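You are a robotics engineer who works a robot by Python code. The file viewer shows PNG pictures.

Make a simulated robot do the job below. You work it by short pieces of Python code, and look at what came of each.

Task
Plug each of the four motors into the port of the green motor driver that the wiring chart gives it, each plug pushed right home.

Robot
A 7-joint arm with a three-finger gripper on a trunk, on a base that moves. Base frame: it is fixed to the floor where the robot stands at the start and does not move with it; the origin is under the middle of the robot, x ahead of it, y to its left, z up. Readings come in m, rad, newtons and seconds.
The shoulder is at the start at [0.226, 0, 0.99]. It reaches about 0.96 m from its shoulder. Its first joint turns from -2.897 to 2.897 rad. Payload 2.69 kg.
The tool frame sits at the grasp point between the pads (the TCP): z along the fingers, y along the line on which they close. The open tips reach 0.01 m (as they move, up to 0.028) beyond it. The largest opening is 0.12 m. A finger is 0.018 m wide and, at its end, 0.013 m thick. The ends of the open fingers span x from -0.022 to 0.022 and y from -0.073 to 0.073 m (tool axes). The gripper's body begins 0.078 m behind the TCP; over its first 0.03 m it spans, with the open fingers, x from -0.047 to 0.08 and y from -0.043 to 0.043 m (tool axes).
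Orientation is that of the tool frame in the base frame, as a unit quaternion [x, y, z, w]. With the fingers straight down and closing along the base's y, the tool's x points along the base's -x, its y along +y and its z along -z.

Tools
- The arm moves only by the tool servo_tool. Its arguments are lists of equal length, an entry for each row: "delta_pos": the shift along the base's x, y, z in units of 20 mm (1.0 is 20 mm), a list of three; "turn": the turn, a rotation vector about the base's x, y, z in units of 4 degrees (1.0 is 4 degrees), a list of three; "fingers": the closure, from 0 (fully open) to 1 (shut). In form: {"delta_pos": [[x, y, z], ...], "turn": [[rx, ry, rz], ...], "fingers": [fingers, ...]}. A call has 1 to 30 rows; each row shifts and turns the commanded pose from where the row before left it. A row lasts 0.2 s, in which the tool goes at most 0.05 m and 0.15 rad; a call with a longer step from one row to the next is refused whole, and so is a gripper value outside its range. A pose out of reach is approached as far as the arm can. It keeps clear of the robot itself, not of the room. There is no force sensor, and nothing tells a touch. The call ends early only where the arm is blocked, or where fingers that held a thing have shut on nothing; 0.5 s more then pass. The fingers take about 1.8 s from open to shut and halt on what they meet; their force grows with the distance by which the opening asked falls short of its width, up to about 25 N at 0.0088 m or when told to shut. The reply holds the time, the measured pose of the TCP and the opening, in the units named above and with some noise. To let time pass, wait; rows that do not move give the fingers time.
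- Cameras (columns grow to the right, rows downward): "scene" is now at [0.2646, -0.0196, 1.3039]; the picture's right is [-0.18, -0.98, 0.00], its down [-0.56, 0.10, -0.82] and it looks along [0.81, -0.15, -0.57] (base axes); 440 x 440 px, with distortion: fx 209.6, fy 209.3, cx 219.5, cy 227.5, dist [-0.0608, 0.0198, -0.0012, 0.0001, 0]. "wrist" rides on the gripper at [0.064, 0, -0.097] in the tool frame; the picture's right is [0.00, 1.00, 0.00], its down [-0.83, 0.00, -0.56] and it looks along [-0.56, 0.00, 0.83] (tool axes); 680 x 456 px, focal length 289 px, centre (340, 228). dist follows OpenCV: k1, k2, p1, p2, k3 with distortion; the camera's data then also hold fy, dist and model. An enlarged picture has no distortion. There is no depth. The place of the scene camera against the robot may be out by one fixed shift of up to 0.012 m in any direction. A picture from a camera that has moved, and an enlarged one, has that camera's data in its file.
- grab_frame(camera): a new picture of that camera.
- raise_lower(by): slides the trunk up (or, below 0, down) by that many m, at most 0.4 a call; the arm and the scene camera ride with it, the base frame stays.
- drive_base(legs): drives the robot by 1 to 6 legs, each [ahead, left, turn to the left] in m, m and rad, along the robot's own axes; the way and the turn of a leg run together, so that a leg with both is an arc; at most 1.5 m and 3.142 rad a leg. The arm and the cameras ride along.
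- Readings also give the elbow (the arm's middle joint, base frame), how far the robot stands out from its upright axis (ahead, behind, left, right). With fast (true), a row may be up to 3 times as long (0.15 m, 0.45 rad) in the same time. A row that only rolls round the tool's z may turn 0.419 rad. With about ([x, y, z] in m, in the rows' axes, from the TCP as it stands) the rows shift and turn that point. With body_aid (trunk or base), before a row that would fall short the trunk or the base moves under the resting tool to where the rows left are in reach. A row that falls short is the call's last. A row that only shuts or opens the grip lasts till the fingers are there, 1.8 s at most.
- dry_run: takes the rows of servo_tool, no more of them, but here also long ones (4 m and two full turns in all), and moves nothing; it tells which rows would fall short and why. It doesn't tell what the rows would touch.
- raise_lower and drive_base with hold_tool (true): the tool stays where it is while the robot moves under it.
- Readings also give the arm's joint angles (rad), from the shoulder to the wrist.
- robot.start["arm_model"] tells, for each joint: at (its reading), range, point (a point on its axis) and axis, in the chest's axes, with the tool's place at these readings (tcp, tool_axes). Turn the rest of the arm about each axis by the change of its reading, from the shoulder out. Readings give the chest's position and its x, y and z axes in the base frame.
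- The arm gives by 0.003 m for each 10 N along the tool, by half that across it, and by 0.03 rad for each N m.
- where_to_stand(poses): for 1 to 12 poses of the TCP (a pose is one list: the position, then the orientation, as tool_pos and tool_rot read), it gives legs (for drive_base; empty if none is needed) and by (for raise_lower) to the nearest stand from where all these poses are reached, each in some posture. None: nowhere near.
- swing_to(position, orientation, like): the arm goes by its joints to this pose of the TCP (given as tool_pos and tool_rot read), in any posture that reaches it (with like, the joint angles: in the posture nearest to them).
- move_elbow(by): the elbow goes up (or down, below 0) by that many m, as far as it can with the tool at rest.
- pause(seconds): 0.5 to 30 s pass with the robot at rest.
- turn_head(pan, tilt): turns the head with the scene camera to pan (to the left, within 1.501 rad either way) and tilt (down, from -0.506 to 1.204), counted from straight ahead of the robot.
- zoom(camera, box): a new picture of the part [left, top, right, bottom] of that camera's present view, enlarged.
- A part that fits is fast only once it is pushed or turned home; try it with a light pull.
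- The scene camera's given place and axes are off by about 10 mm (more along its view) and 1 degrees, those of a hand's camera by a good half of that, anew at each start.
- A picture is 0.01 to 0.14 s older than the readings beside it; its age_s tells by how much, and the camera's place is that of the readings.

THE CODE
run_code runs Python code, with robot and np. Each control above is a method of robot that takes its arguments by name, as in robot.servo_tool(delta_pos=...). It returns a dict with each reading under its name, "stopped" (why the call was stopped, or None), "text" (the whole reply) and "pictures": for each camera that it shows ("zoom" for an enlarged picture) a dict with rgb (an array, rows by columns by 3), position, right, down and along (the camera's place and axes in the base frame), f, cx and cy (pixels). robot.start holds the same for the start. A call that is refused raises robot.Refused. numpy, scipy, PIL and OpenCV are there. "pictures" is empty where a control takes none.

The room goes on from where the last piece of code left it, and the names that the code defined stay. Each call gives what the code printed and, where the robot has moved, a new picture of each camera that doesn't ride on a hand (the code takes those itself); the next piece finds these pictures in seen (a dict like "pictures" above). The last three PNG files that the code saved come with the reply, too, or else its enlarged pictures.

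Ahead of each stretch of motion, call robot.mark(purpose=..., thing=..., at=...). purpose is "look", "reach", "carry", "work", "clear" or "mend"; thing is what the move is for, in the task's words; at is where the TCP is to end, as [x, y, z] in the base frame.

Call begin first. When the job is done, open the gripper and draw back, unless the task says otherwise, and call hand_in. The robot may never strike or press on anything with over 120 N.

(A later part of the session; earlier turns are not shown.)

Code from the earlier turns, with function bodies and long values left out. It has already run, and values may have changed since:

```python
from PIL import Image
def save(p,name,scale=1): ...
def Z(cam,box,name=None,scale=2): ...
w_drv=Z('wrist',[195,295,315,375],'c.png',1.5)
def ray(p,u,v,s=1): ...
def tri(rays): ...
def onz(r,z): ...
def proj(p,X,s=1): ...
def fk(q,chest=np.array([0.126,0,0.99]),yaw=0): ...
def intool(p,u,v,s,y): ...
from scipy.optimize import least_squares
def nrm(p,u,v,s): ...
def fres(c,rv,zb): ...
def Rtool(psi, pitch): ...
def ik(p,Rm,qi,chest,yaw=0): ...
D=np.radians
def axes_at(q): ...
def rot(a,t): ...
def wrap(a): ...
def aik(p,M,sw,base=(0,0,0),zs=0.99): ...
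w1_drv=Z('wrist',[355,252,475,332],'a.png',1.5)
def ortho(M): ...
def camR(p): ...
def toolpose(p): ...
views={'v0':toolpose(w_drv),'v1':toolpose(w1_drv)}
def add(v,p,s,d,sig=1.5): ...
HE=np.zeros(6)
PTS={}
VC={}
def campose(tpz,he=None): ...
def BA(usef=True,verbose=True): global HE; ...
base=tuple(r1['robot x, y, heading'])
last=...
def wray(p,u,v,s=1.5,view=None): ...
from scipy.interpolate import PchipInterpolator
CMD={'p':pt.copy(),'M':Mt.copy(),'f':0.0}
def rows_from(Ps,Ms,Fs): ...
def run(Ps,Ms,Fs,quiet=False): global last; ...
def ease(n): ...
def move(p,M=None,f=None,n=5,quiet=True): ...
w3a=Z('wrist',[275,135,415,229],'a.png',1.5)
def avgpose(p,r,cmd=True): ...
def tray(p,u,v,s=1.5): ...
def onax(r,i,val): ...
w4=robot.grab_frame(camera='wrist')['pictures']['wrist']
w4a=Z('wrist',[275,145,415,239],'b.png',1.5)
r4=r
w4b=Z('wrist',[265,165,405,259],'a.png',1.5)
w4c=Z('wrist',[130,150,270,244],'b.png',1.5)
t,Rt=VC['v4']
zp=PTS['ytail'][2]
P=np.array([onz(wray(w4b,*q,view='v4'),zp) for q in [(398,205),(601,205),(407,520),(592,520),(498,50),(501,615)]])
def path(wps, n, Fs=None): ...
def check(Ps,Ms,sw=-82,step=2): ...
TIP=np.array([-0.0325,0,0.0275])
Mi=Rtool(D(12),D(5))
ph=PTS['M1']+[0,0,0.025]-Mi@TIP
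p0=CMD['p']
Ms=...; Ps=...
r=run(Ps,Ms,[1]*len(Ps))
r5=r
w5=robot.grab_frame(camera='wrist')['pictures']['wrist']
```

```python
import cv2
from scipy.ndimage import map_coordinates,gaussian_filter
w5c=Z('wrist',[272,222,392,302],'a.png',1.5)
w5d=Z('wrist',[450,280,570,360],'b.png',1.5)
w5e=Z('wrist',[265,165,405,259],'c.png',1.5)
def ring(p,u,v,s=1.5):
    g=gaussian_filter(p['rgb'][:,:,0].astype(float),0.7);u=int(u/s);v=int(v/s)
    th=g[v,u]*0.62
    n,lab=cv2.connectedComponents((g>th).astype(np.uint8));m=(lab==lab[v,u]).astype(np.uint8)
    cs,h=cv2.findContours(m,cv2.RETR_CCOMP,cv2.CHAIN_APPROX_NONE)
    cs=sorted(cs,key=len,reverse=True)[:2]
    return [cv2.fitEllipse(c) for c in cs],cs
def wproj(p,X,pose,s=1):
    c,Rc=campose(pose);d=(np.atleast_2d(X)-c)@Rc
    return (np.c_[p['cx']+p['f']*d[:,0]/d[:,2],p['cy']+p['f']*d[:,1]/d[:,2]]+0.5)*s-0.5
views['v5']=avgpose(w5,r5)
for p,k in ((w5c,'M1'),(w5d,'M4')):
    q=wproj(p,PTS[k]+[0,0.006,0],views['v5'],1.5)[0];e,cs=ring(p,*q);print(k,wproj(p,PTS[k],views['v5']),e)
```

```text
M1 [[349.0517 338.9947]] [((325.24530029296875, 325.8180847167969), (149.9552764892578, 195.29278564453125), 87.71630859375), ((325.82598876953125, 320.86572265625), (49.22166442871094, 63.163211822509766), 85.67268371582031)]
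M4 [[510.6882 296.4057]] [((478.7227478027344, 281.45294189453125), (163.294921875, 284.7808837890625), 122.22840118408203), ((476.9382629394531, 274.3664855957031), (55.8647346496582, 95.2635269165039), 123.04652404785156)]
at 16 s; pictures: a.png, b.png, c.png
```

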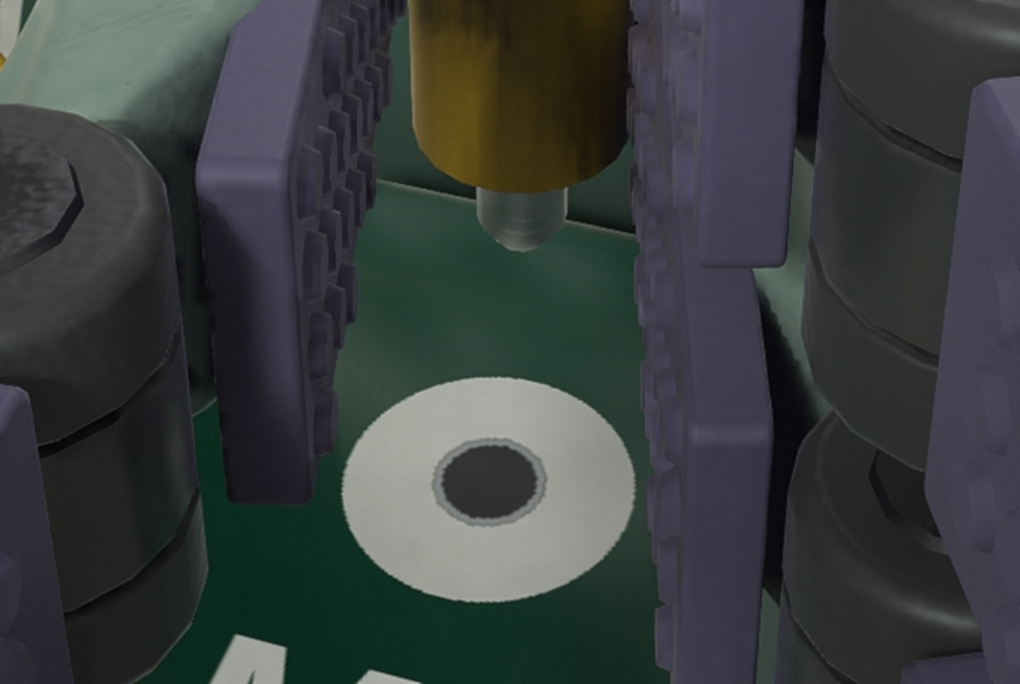

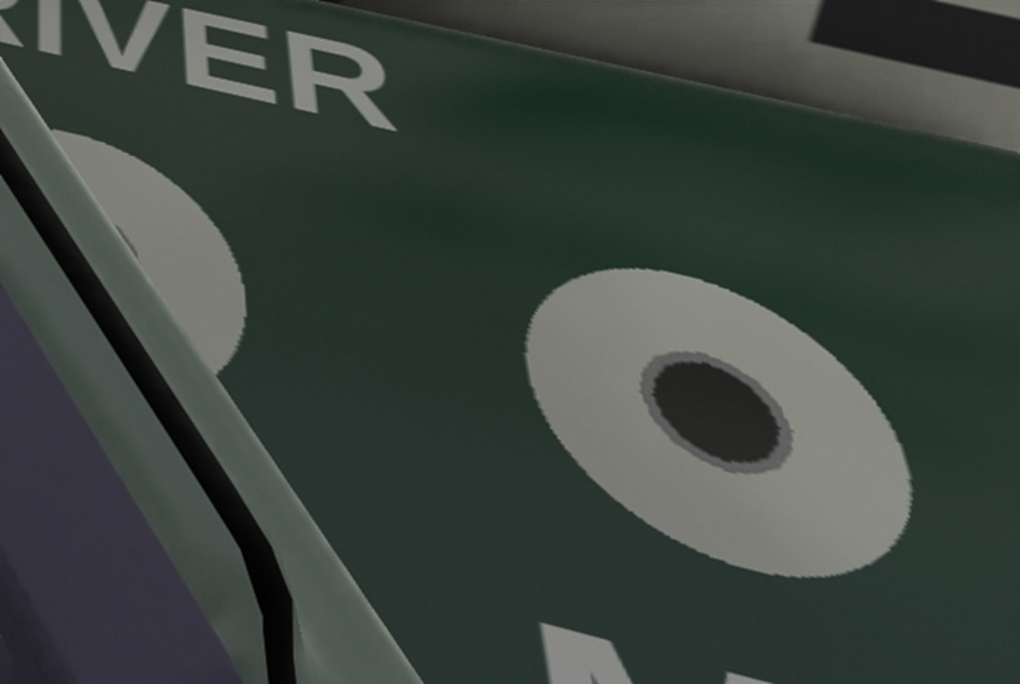

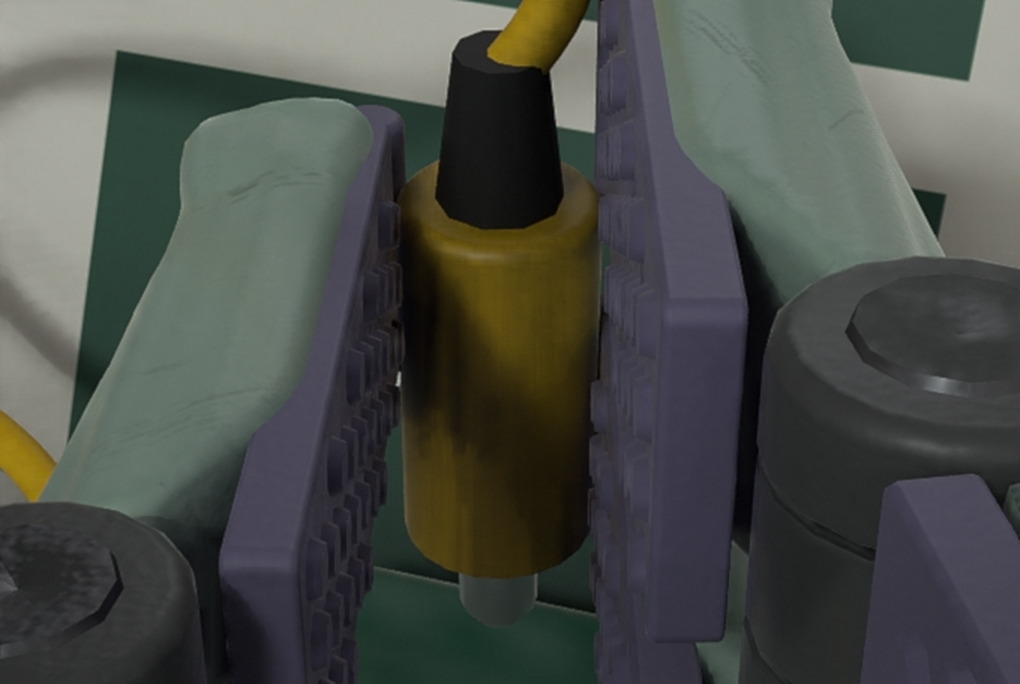

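```python
add('v5',w5c,1,dict(M1=(325.9,320.3)),1);add('v5',w5d,1,dict(M4=(476.7,273.5)),1)
BA()
def subring(p,X,pose,rad=0.010):
    # subpixel edge points of white ring round predicted centre
    g=gaussian_filter(p['rgb'][:,:,0].astype(float),0.8);out=[]
    for a in np.linspace(0,2*np.pi,72,endpoint=False):
        rr=np.linspace(rad-0.002,rad+0.002,81);uv=wproj(p,X+np.outer(rr,[np.cos(a),np.sin(a),0]),pose)
        if uv.min()<2 or uv[:,0].max()>677 or uv[:,1].max()>453: continue
        v=map_coordinates(g,uv.T[::-1],order=1);d=-np.gradient(v);i=np.argmax(d)
        if 5<i<75 and v[i-5]>1.5*v[i+5]:
            wv=np.clip(d[i-4:i+5],0,None);out.append((uv[i-4:i+5]*wv[:,None]).sum(0)/wv.sum())
    return np.array(out)
def fitring(p,X,pose,rad=None):
    for it in range(2):
        uv=subring(p,X,pose);c,Rc=campose(pose);d=np.c_[(uv[:,0]-p['cx'])/p['f'],(uv[:,1]-p['cy'])/p['f'],np.ones(len(uv))]@Rc.T
        P=c+d*((X[2]-c[2])/d[:,2])[:,None]
        s=least_squares(lambda x:(np.linalg.norm(P[:,:2]-x[:2],axis=1)-x[2])*1e4,np.r_[X[:2],0.01],loss='cauchy',x_scale=1e-3)
        X=np.r_[s.x[:2],X[2]]
    if rad: X=c+(X-c)*rad/s.x[2]
    return X,s.x[2],len(uv),np.median(abs(s.fun))/10
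print(fitring(w5c,PTS['M1'],VC['v5']),fitring(w5d,PTS['M4'],VC['v5']))
for k in ('M1','M2','M3','M4'): print(fitring(w_drv,PTS[k],VC['v0']),fitring(w1_drv,PTS[k],VC['v1']))
print('pitch',np.linalg.norm(PTS['M1']-PTS['M4'])/3)
t,Rt=VC['v4'];zp=PTS['ytail'][2]
P=np.array([onz(wray(w4b,*q,view='v4'),zp) for q in [(398,205),(601,205),(407,520),(592,520),(498,50),(501,615)]]);Pt=(P-t)@Rt;print(Pt)
t,Rt=VC['v5'];print(t+Pt@Rt.T)
```

```text
HE [ 0.      0.0033  0.0032 -0.0057  0.0001 -0.0083] sd [0.0004 0.0004 0.0006 0.002  0.0019 0.0022] cost 30.47060719960531
v0 [-0.0002 -0.      0.0002 -0.0005 -0.0004 -0.0017]
v1 [ 0.     -0.0002  0.0003 -0.0017 -0.0008  0.001 ]
v2 [ 0.0004  0.0002 -0.0003  0.0007 -0.001  -0.0005]
v3 [ 0.0007 -0.0001 -0.     -0.0004 -0.0001  0.    ]
v4 [-0.0007  0.001  -0.0001  0.0006 -0.0004  0.0005]
v5 [-0.0002 -0.0007 -0.0001 -0.0007  0.0002 -0.0002]
M1 [ 0.9986 -0.1027  0.7489] [0.0009 0.0005 0.0009]
M2 [ 0.9955 -0.1387  0.7489] [0.001  0.0005 0.0009]
M3 [ 0.9925 -0.1748  0.7489] [0.001  0.0006 0.0009]
M4 [ 0.9894 -0.2106  0.7489] [0.0009 0.0006 0.0009]
b1 [0.7199 0.0306 0.7197] [0.0009 0.0006 0.0013]
b2 [0.7223 0.0584 0.7197] [0.0009 0.0007 0.0013]
btail [ 0.7755 -0.3447  0.7256] [0.0005 0.0005 0.0009]
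btip [ 0.7769 -0.3901  0.7256] [0.0005 0.0006 0.0009]
gtail [ 0.8966 -0.3971  0.7256] [0.0007 0.0008 0.0009]
gtip [ 0.8941 -0.4421  0.7256] [0.0007 0.0009 0.0009]
l1 [0.7357 0.02   0.7429] [0.0008 0.0005 0.0011]
l2 [0.7395 0.0658 0.7429] [0.0009 0.0006 0.0011]
l3 [0.7578 0.0644 0.7429] [0.0009 0.0006 0.0011]
l4 [0.7538 0.0185 0.7429] [0.0008 0.0005 0.0011]
l5 [0.7984 0.0143 0.7429] [0.0009 0.0005 0.0011]
l6 [0.8024 0.0603 0.7429] [0.001  0.0006 0.0011]
l7 [0.8206 0.0592 0.7429] [0.001  0.0006 0.0011]
rtail [ 0.7159 -0.3852  0.7255] [0.0006 0.0006 0.0009]
rtip [ 0.7063 -0.4291  0.7256] [0.0006 0.0007 0.0009]
sL [ 0.9976 -0.0646  0.7252] [0.0016 0.0006 0.0013]
sR [ 0.9821 -0.2482  0.7252] [0.0015 0.0007 0.0014]
ytail [ 0.8369 -0.3499  0.7256] [0.0005 0.0005 0.0009]
ytip [ 0.8376 -0.3954  0.7256] [0.0005 0.0007 0.0009]
[('v4', 'rtail', array([-2.5, -0.1])), ('v4', 'rtip', array([ 2.6, -0.2])), ('v4', 'ytail', array([-2.2,  0.1]))]
(array([ 0.9983, -0.1027,  0.7489]), np.float64(0.010069916720193127), 72, np.float64(0.016799281820288094)) (array([ 0.9892, -0.2104,  0.7489]), np.float64(0.010079400961807074), 72, np.float64(0.018559955100497412))
(array([ 0.9983, -0.1028,  0.7489]), np.float64(0.01013877180582788), 57, np.float64(0.04525952299734397)) (array([ 0.9982, -0.1029,  0.7489]), np.float64(0.010109435856758966), 71, np.float64(0.0432715602431584))
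(array([ 0.9952, -0.1388,  0.7489]), np.float64(0.010119175696004876), 35, np.float64(0.04593759076639177)) (array([ 0.9951, -0.1389,  0.7489]), np.float64(0.010110412575587957), 69, np.float64(0.04433139720826096))
(array([ 0.9922, -0.1747,  0.7489]), np.float64(0.0101147526624502), 39, np.float64(0.04823315460673015)) (array([ 0.9921, -0.1748,  0.7489]), np.float64(0.01009222834375479), 67, np.float64(0.0440892802475272))
(array([ 0.9891, -0.2106,  0.7489]), np.float64(0.010142262585973455), 54, np.float64(0.04714531091256237)) (array([ 0.989 , -0.2106,  0.7489]), np.float64(0.010112641704198714), 61, np.float64(0.029261841239145225))
pitch 0.036089007092311075
[[ 0.0035 -0.0061  0.0236]
 [ 0.0036  0.0065  0.0237]
 [-0.0223 -0.0065  0.0258]
 [-0.0222  0.0065  0.0259]
 [ 0.0143  0.0002  0.0227]
 [-0.0313  0.      0.0266]]
[[ 0.9969 -0.0994  0.808 ]
 [ 0.9996 -0.1118  0.8081]
 [ 0.9968 -0.0991  0.7821]
 [ 0.9995 -0.1118  0.7822]
 [ 0.9982 -0.1056  0.8188]
 [ 0.9981 -0.1055  0.7731]]
at 16 s; pictures: none, as the robot has not moved
```

```python
PORT={k:fitring(w1_drv,PTS[k],VC['v1'])[0] for k in ('M1','M2','M3','M4')}
PORT['M1']=fitring(w5c,PTS['M1'],VC['v5'])[0];PORT['M4']=fitring(w5d,PTS['M4'],VC['v5'])[0]
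TIP=np.array([-0.0313,0,0.0264])
t,Rt=VC['v5'];d=PORT['M1']+[0,0,0.004]-(t+Rt@TIP);print(d)
robot.mark(purpose='carry',thing='plug of the GRIP motor (yellow) to port M1',at=(CMD['p']+d).tolist())
r=move(CMD['p']+d,n=4);r6=r
w6=Z('wrist',[272,200,392,280],'a.png',1.5)
pose=avgpose(w6,r);print(toolpose(w6)[0])
X,rad,n,e=fitring(w6,PORT['M1'],pose,0.01007);print(X,rad,n,e);print('port - tip',X-(pose[0]+pose[1]@TIP))
s6=Z('scene',[100,220,173,293],'b.png')
```

```text
[ 0.0004  0.0028 -0.0202]
stopped None pos [0.9752, -0.1069, 0.7865] err mm [ 0.4 -0.4 -0.9] rot err [ 0.003  0.001 -0.005] open 0.0128 q [-0.93, 1.766, 2.244, 1.937, 0.023, -1.466, 0.883] t 17.5
[ 0.9752 -0.1073  0.7865]
[ 0.999  -0.1022  0.7495] 0.010119260402130358 49 0.020519238670725637
port - tip [ 0.0009 -0.0002 -0.0038]
at 18 s; pictures: scene, a.png, b.png
```

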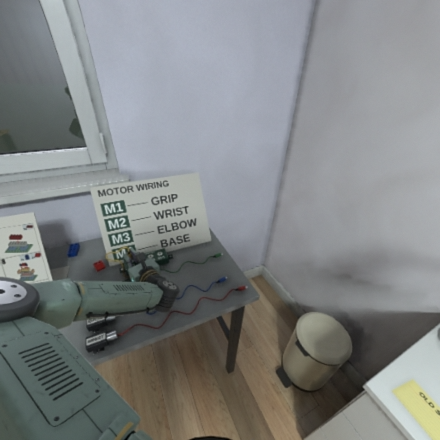

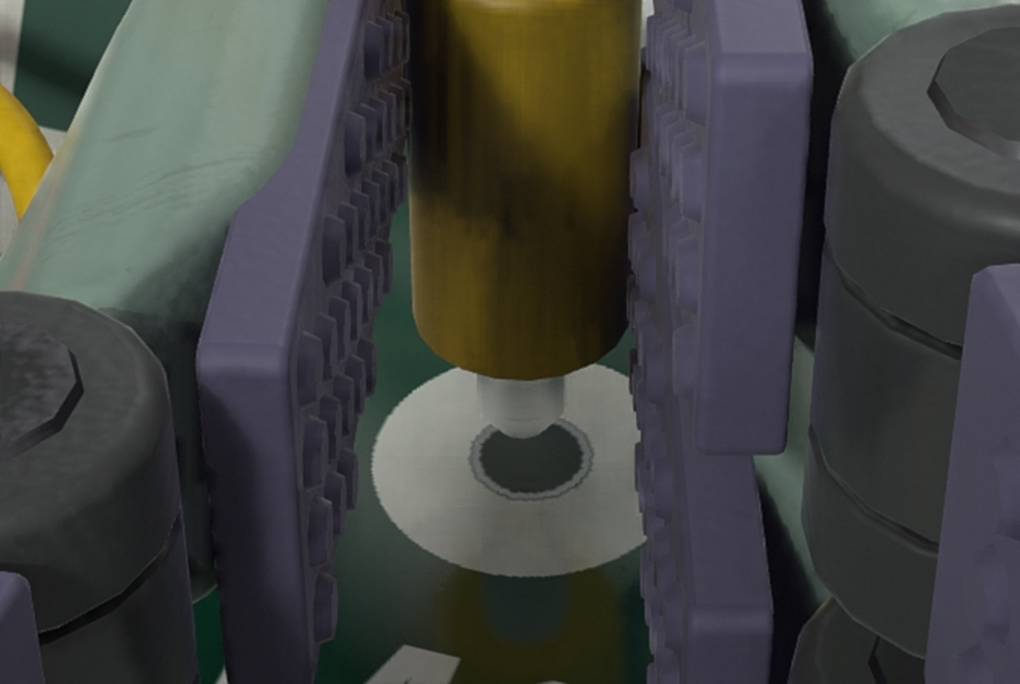

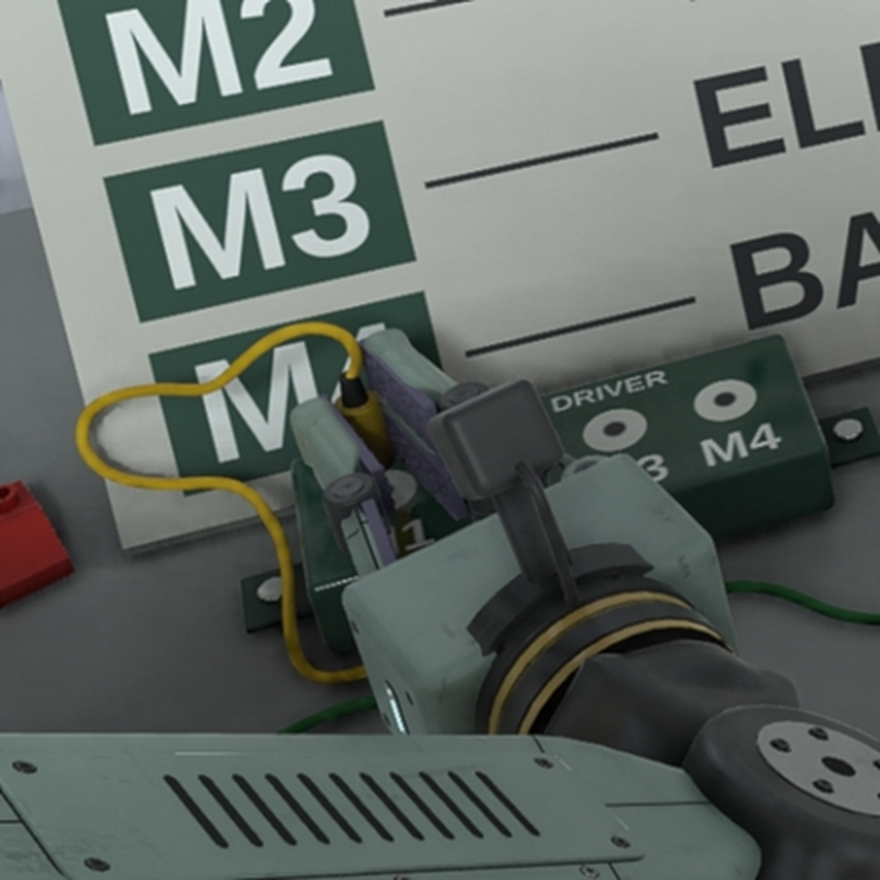

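```python
def line(ds,f=None,ns=None):
    Ps=[];p=CMD['p'].copy()
    for d in ds: p=p+np.array(d);Ps.append(p.copy())
    return run(Ps,[CMD['M']]*len(Ps),[CMD['f'] if f is None else f]*len(Ps),True)
def look(port,name='a.png',tip=None):
    tip=TIP if tip is None else tip
    p=Z('wrist',[272,185,392,265],name,1.5);pose=avgpose(p,last,False)
    X,rad,n,e=fitring(p,PORT[port],pose);print('pose',pose[0],'dev mm',((pose[0]-CMD['p'])*1000).round(1),'ring',X,round(rad,5),n,round(e,3),'port - tip mm',((X-(pose[0]+pose[1]@tip))*1000).round(2))
    return p
robot.mark(purpose='work',thing='push the GRIP plug home in port M1',at=(CMD['p']+[0.0006,-0.0004,-0.015]).tolist())
r=line([[0.0006,-0.0004,-0.002],[0,0,-0.002],[0,0,-0.002],[0,0,-0.002]])
w7=look('M1')
```

```text
stopped None pos [0.977, -0.1068, 0.78] err mm [1.6 0.1 0.6] rot err [ 0.004 -0.003  0.   ] open 0.0128 q [-0.923, 1.751, 2.253, 1.923, 0.035, -1.47, 0.878] t 18.5
pose [ 0.9768 -0.1071  0.78  ] dev mm [ 1.3 -0.2  0.6] ring [ 0.9997 -0.1021  0.7489] 0.01005 38 0.025 port - tip mm [-0.18  0.14  2.36]
at 19 s; pictures: scene, a.png
```

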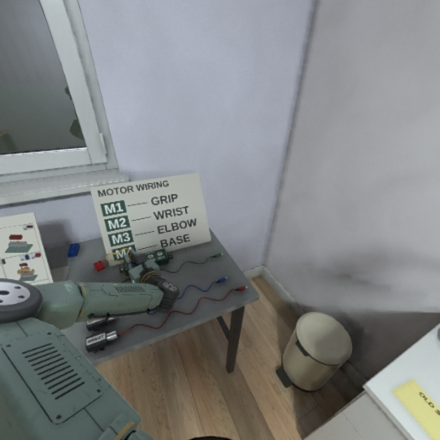

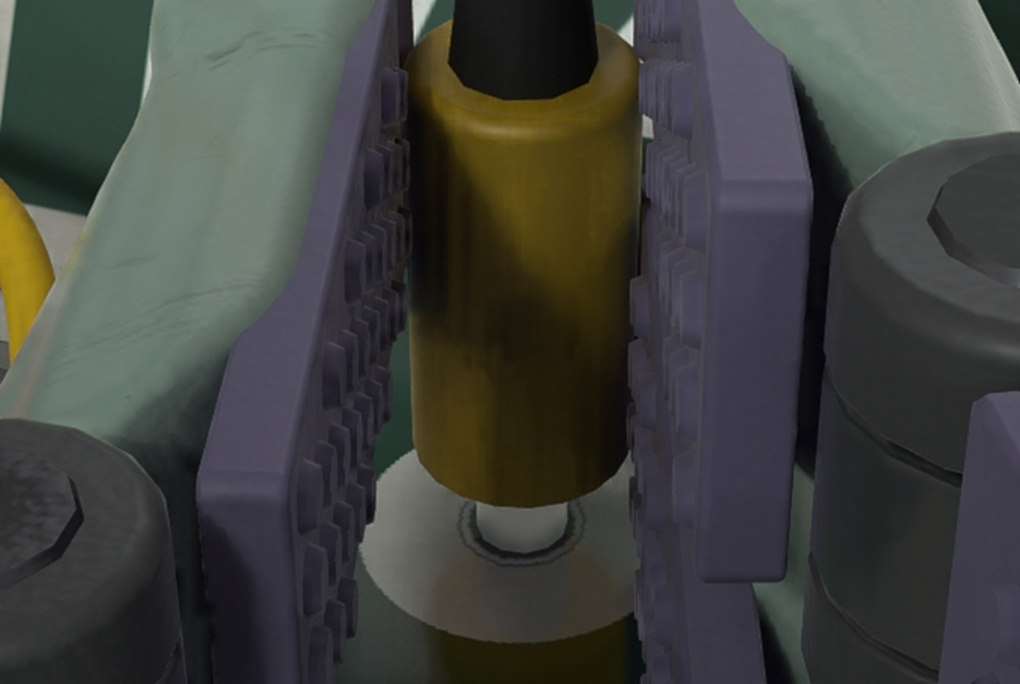

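```python
r=line([[0,0,-0.002],[0,0,-0.002],[0,0,-0.002],[0,0,-0.001]])
w8=look('M1')
s8=Z('scene',[100,220,173,293],'b.png')
```

```text
stopped None pos [0.9755, -0.1063, 0.7781] err mm [0.1 0.6 5.7] rot err [ 0.004 -0.014  0.002] open 0.0128 q [-0.918, 1.738, 2.26, 1.913, 0.052, -1.478, 0.873] t 19.6
pose [ 0.976  -0.1068  0.777 ] dev mm [0.6 0.2 4.6] ring [ 0.9995 -0.1016  0.7489] 0.01007 36 0.028 port - tip mm [-0.06  0.18  5.04]
at 20 s; pictures: scene, a.png, b.png
```

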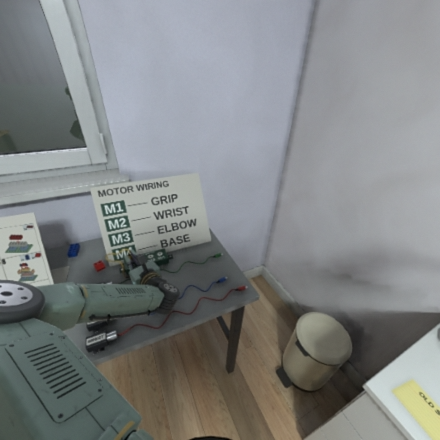

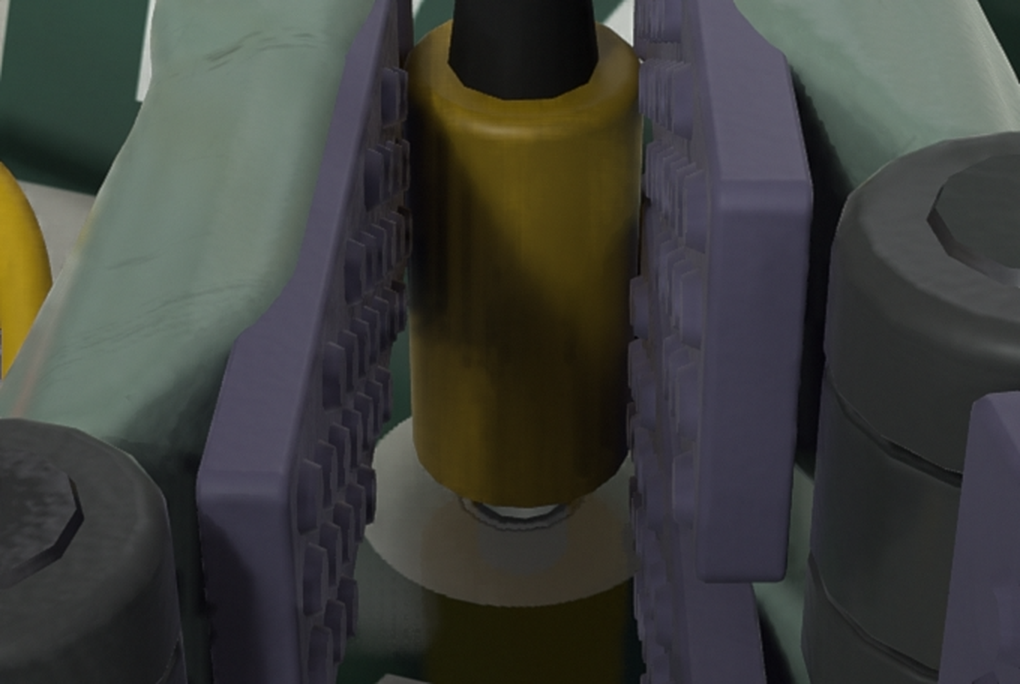

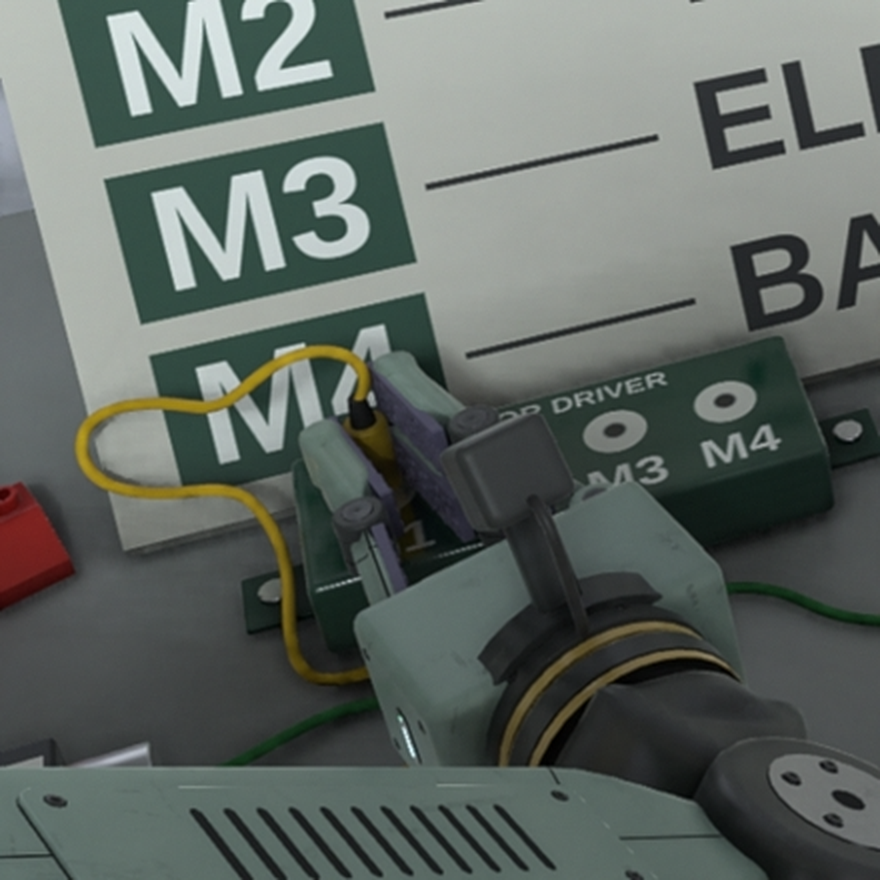

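```python
r=line([[0,0,-0.002],[0,0,-0.002]])
w9=look('M1');print(r['chest position'])
```

```text
stopped None pos [0.977, -0.1068, 0.7742] err mm [1.6 0.1 5.8] rot err [ 0.006 -0.011  0.005] open 0.0128 q [-0.923, 1.721, 2.253, 1.908, 0.063, -1.482, 0.887] t 20.2
pose [ 0.9762 -0.1072  0.7738] dev mm [ 0.7 -0.3  5.5] ring [ 0.9989 -0.1022  0.7489] 0.00907 34 0.082 port - tip mm [-0.76 -0.14  8.25]
[0.2282, -0.0405, 0.9894]
at 20 s; pictures: scene, a.png
```

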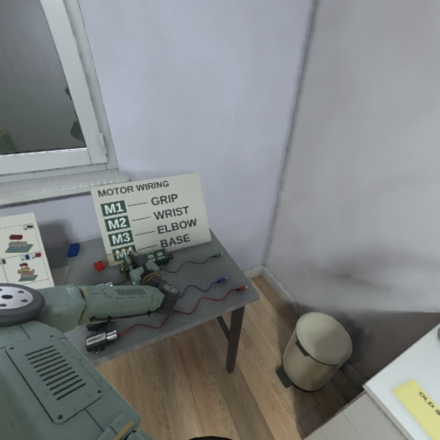

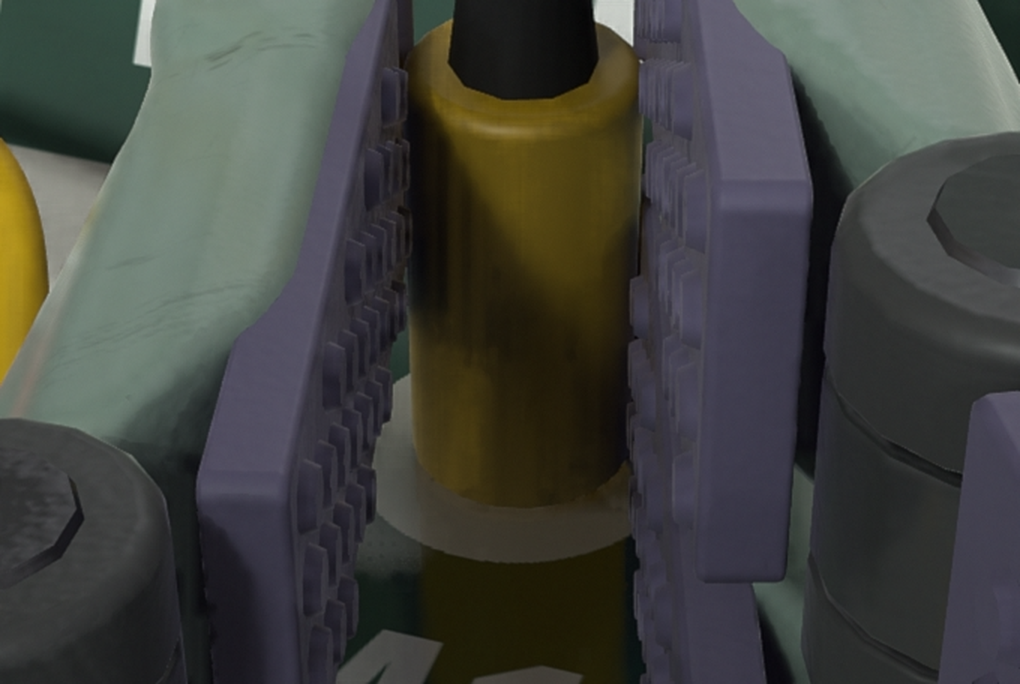

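```python
r=line([[0,0,-0.0015],[0,0,-0.0015]])
w10=look('M1');print(r['text'])
```

```text
stopped None pos [0.977, -0.1068, 0.7741] err mm [1.6 0.1 8.7] rot err [ 0.005 -0.017  0.003] open 0.0128 q [-0.923, 1.717, 2.253, 1.906, 0.068, -1.482, 0.885] t 20.6
pose [ 0.976  -0.1071  0.7737] dev mm [ 0.6 -0.2  8.3] ring [ 0.9987 -0.1021  0.7489] 0.00902 37 0.107 port - tip mm [-0.91 -0.07  8.29]
clock: 20.6
tool_pos: [0.977, -0.1068, 0.7741]
tool_rot: [0.727, 0.077, 0.678, -0.073]
opening: 0.0128
joint angles: [-0.923, 1.717, 2.253, 1.906, 0.068, -1.482, 0.885]
elbow: [0.6409, 0.0986, 1.0207]
joints allow a turn about the tool's z of: [2.443, -5.411]
trunk travel left (down, up): [-0.567, 0.046]
robot x, y, heading: [0.1108, 0.0041, -0.343]
stands out: [0.884, 0.306, 0.349, 0.306]
chest position: [0.2279, -0.0405, 0.9895]
chest axes: [[0.9422, -0.3352, 0.0017], [0.3352, 0.9422, 0.0004], [-0.0017, 0.0002, 1.0]]
head pan, tilt: [-0.18, 0.609]
at 21 s; pictures: scene, a.png
```

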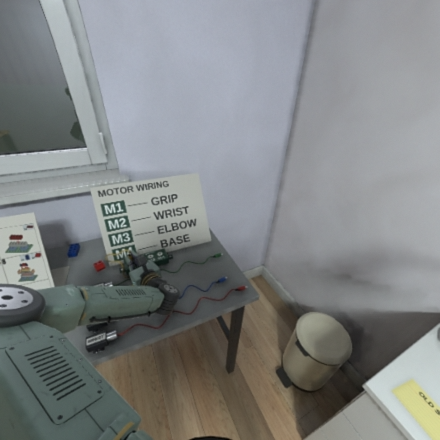

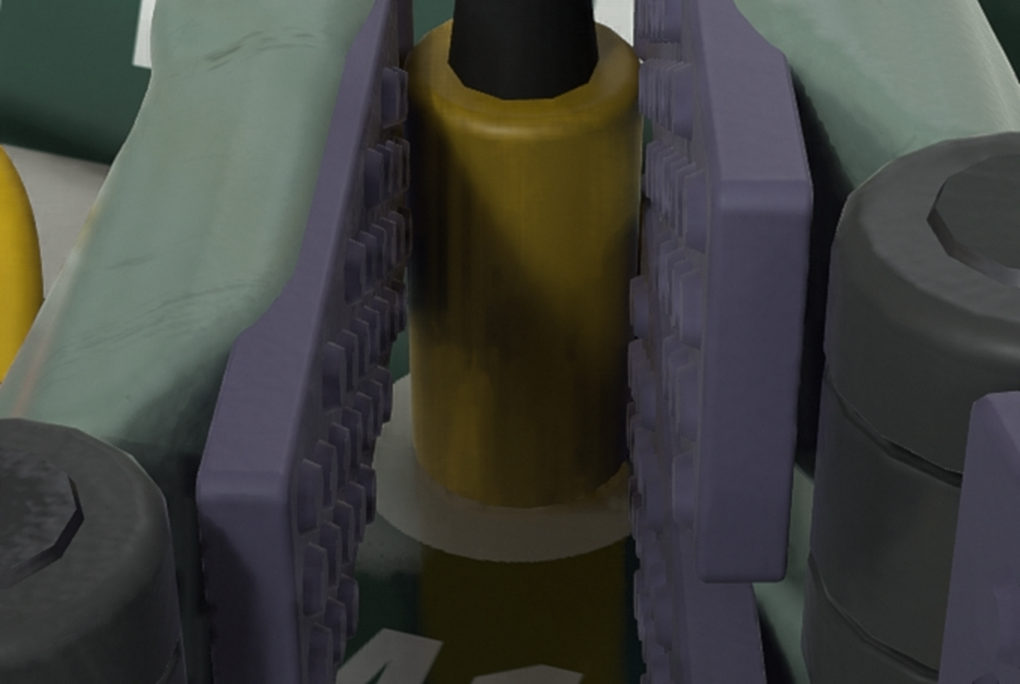

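```python
wl=Z('wrist',[290,235,410,315],'b.png',1.5)
def edges(p,u0=335,u1=360):
    g=p['rgb'][300:420,u0:u1].astype(float).mean(1);g=gaussian_filter(g,(0.8,0))
    b=np.gradient(g[:,2]);i=np.argmax(b[20:50])+20;j=np.argmin(b[45:])+45
    f=lambda i,s:300+(np.arange(i-3,i+4)*np.clip(s*b[i-3:i+4],0,None)).sum()/np.clip(s*b[i-3:i+4],0,None).sum()
    return round(f(i,1),2),round(f(j,-1),2),round(f(j,-1)-f(i,1),2)
print(edges(w9),edges(w10))
robot.mark(purpose='work',thing='light pull on the GRIP plug in port M1',at=(CMD['p']+[0,0,0.0125]).tolist())
r=line([[0.0003,0,0.004],[0.0003,0,0.004],[0,0,0.003],[0,0,0.0015]])
w11=look('M1');print(edges(w11),r['chest position'],r['chest axes'])
```

```text
(np.float64(337.82), np.float64(374.81), np.float64(36.99)) (np.float64(337.81), np.float64(374.27), np.float64(36.46))
stopped None pos [0.9766, -0.1066, 0.7741] err mm [ 0.6  0.3 -3.8] rot err [ 0.002  0.011 -0.003] open 0.0128 q [-0.934, 1.733, 2.239, 1.92, 0.037, -1.461, 0.899] t 21.6
pose [ 0.9762 -0.107   0.7748] dev mm [ 0.2 -0.  -3.1] ring [ 0.9986 -0.1021  0.7489] 0.0091 34 0.081 port - tip mm [-0.34 -0.03  7.88]
(np.float64(337.93), np.float64(378.06), np.float64(40.13)) [0.2302, -0.0423, 0.9901] [[0.9422, -0.335, -0.0007], [0.335, 0.9422, -0.0002], [0.0007, 0.0, 1.0]]
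at 22 s; pictures: scene, b.png, a.png
```

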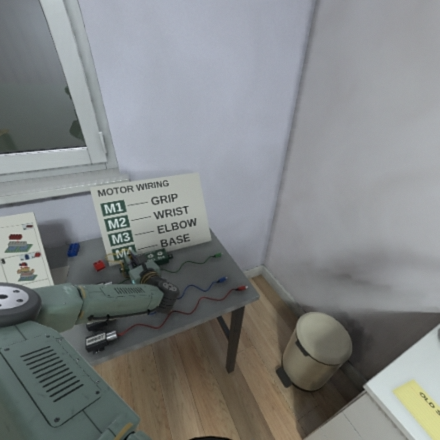

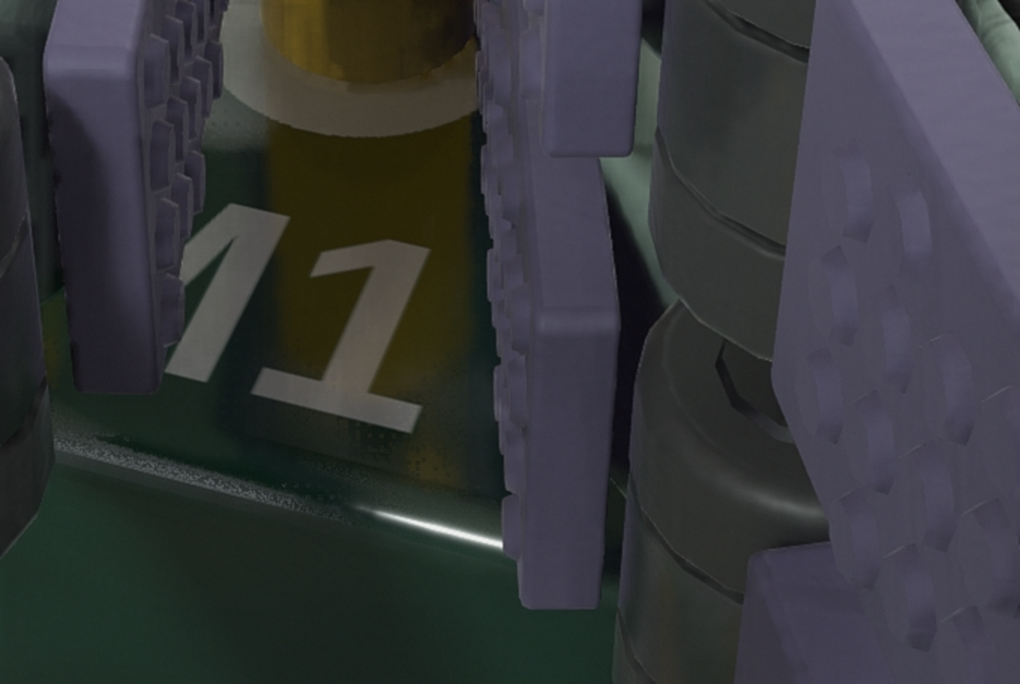

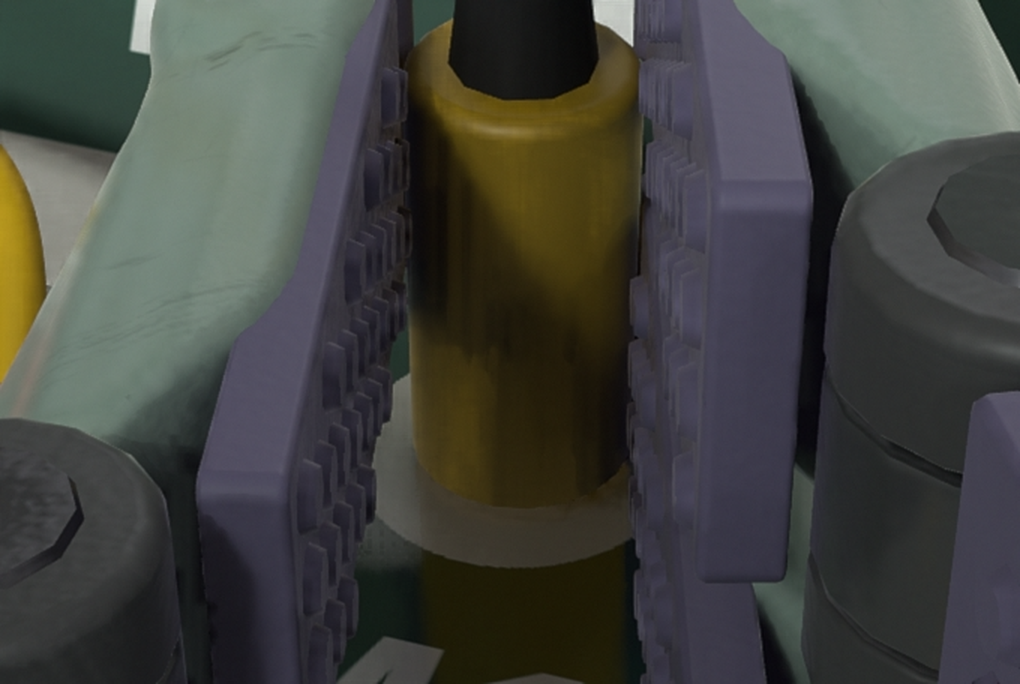

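```python
robot.mark(purpose='clear',thing='plug of the GRIP motor in port M1',at=(CMD['p']+[-0.04,-0.008,0.01]).tolist())
p=CMD['p'].copy()
r=run([p+[0,0,-0.002],p+[0,0,-0.004],p+[0,0,-0.004],p+[0,0,-0.004]],[CMD['M']]*4,[1,1,1,0.75],True)
w12=look('M1');print(edges(w12))
save(robot.grab_frame(camera='wrist')['pictures']['wrist'],'b.png',1.5)
s12=Z('scene',[100,220,173,293],'c.png')
```

```text
stopped None pos [0.9756, -0.1066, 0.7746] err mm [-0.4  0.3  0.7] rot err [ 0.001 -0.003  0.003] open 0.0298 q [-0.932, 1.724, 2.244, 1.911, 0.054, -1.468, 0.89] t 23.5
pose [ 0.9756 -0.1061  0.7747] dev mm [-0.4  0.8  0.8] ring [ 0.9986 -0.1014  0.7489] 0.01015 56 0.013 port - tip mm [-0.15 -0.13  7.67]
(np.float64(340.72), np.float64(385.48), np.float64(44.76))
at 24 s; pictures: scene, a.png, b.png, c.png
```

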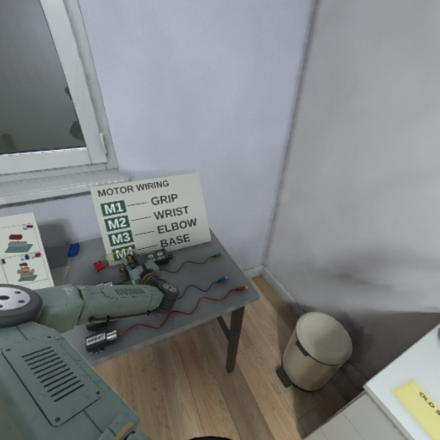

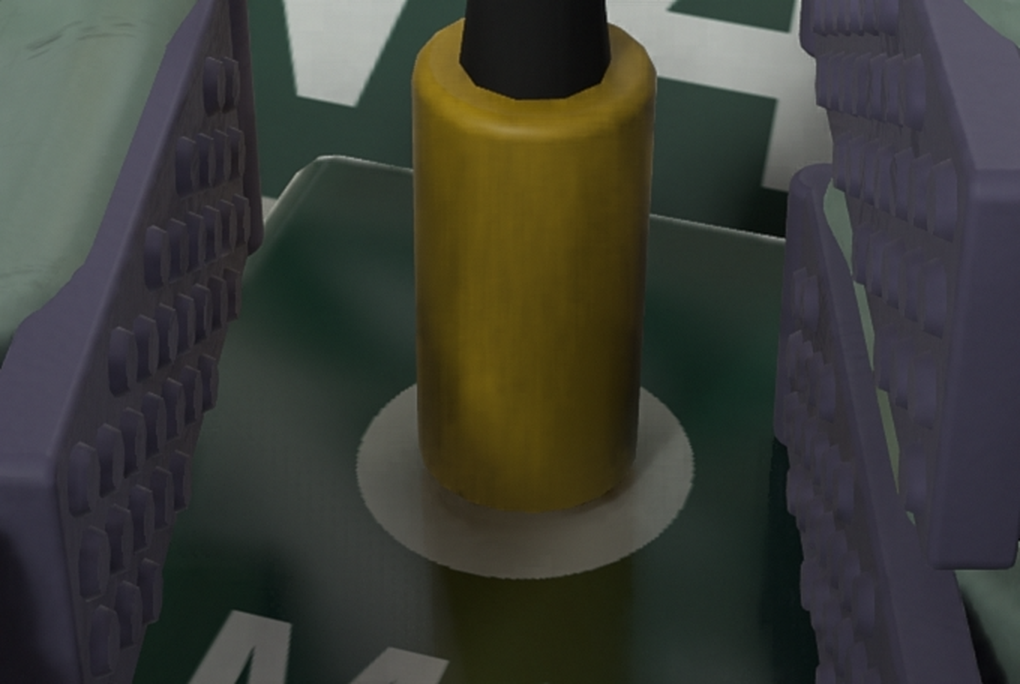

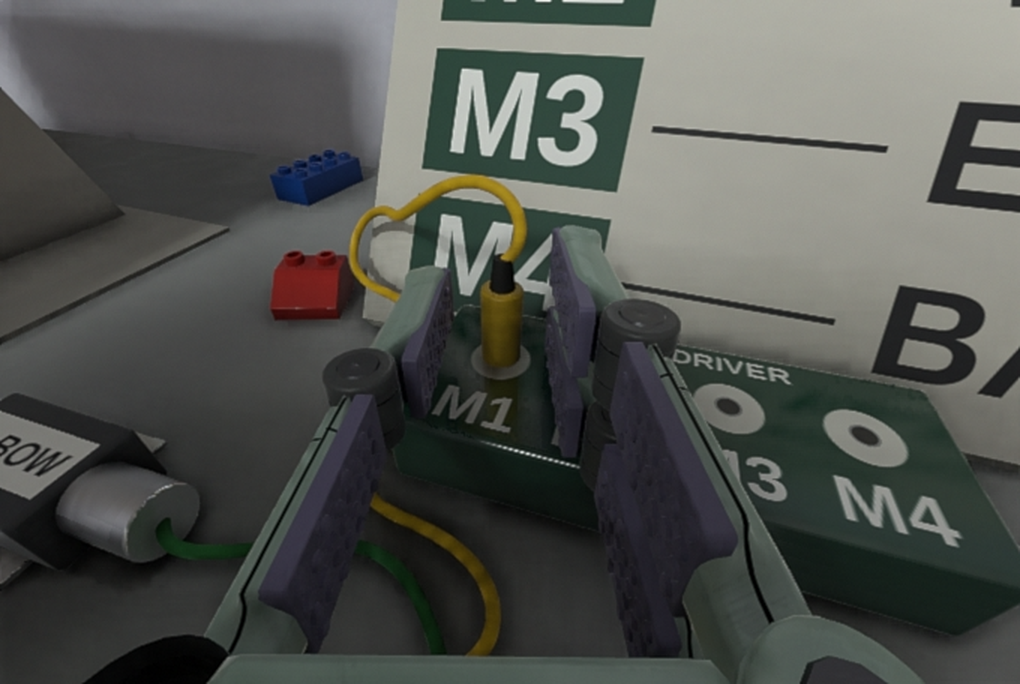

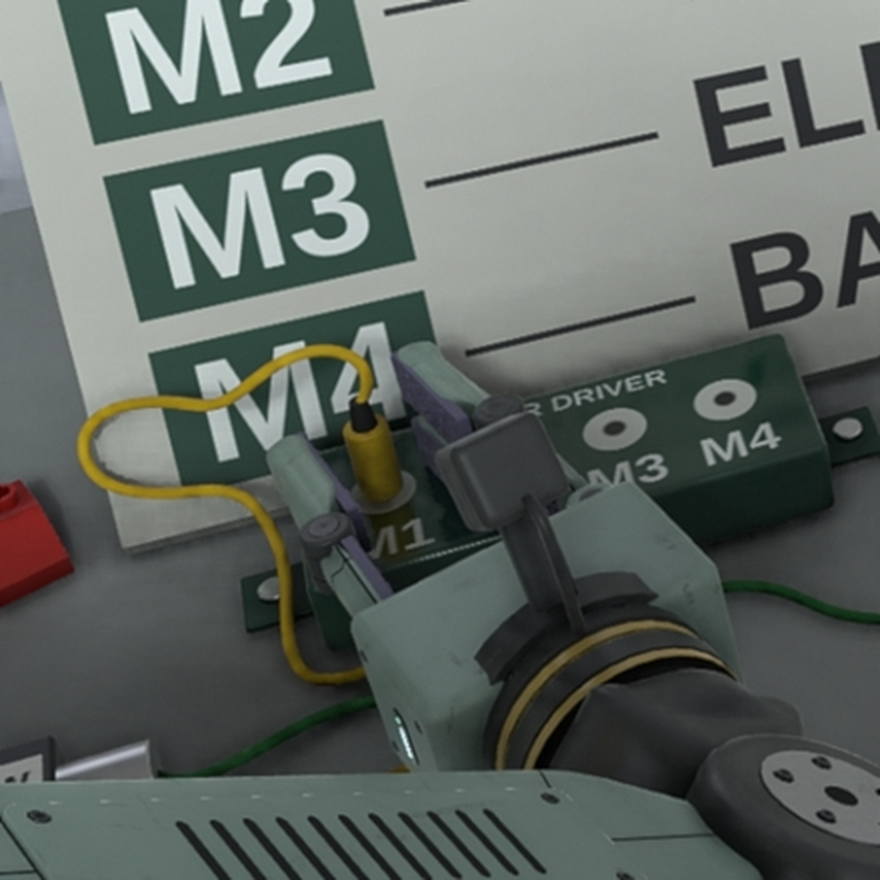

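```python
from PIL import ImageDraw
def circ(X,r,n=60):
    a=np.linspace(0,2*np.pi,n);return X+np.c_[np.cos(a),np.sin(a),0*a]*r
def gap(p,pose,port,u,vs,vr,s=1):
    # u column, vs row of shoulder's near edge, vr row of ring's near edge
    z0=PORT[port][2];e=onz(wray2(p,pose,u,vr,s),z0);c,d=wray2(p,pose,u,vs,s)
    h=np.linalg.norm((e-c)[:2])+0.0035
    return (c[2]+d[2]*h/np.linalg.norm(d[:2])-z0)*1000
def wray2(p,pose,u,v,s=1):
    c,Rc=campose(pose);d=Rc@np.r_[nrm(p,u,v,s),1];return c,d/np.linalg.norm(d)
for p in (w9,w10,w11,w12):
    e=edges(p);print(e,gap(p,toolpose(p),'M1',348,e[0],e[1]))
pose=avgpose(w12,last,False);X=fitring(w12,PORT['M1'],pose,0.01007)[0];print(X)
im=Image.fromarray(np.clip(w12['rgb']*1.7,0,255).astype(np.uint8)).resize((1360,912),Image.LANCZOS);dr=ImageDraw.Draw(im)
for c,col in ((circ(X,0.01),'red'),(circ(X,0.0065),'cyan'),(circ(X+[0,0,0.002],0.0065),'blue')):
    for q in wproj(w12,c,pose,2): dr.ellipse([q[0]-1,q[1]-1,q[0]+1,q[1]+1],fill=col)
im.save('a.png')
t=tray(w12,775,442);print('lower finger tip corner',onax(t,1,0.0149),onax(t,2,0.027),onax(t,0,-0.022))
print([pose[0]+pose[1]@x for x in (onax(t,2,0.027),onax(t,0,-0.022))])
Image.fromarray(np.clip(s12['rgb'][170:290,130:250]*1.5,0,255).astype(np.uint8)).resize((840,840),Image.LANCZOS).save('b.png')
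```

```text
(np.float64(337.82), np.float64(374.81), np.float64(36.99)) 1.1074241980497668
(np.float64(337.81), np.float64(374.27), np.float64(36.46)) 1.0514470767019057
(np.float64(337.93), np.float64(378.06), np.float64(40.13)) 1.4807750412131337
(np.float64(340.72), np.float64(385.48), np.float64(44.76)) 1.9882089631990674
[ 0.9978 -0.1016  0.7497]
lower finger tip corner [-0.0206  0.0149  0.0235] [-0.0231  0.0152  0.027 ] [-0.022   0.0151  0.0255]
[array([ 1.0032, -0.1158,  0.7494]), array([ 1.0018, -0.116 ,  0.7506])]
at 24 s; pictures: a.png, b.png
```

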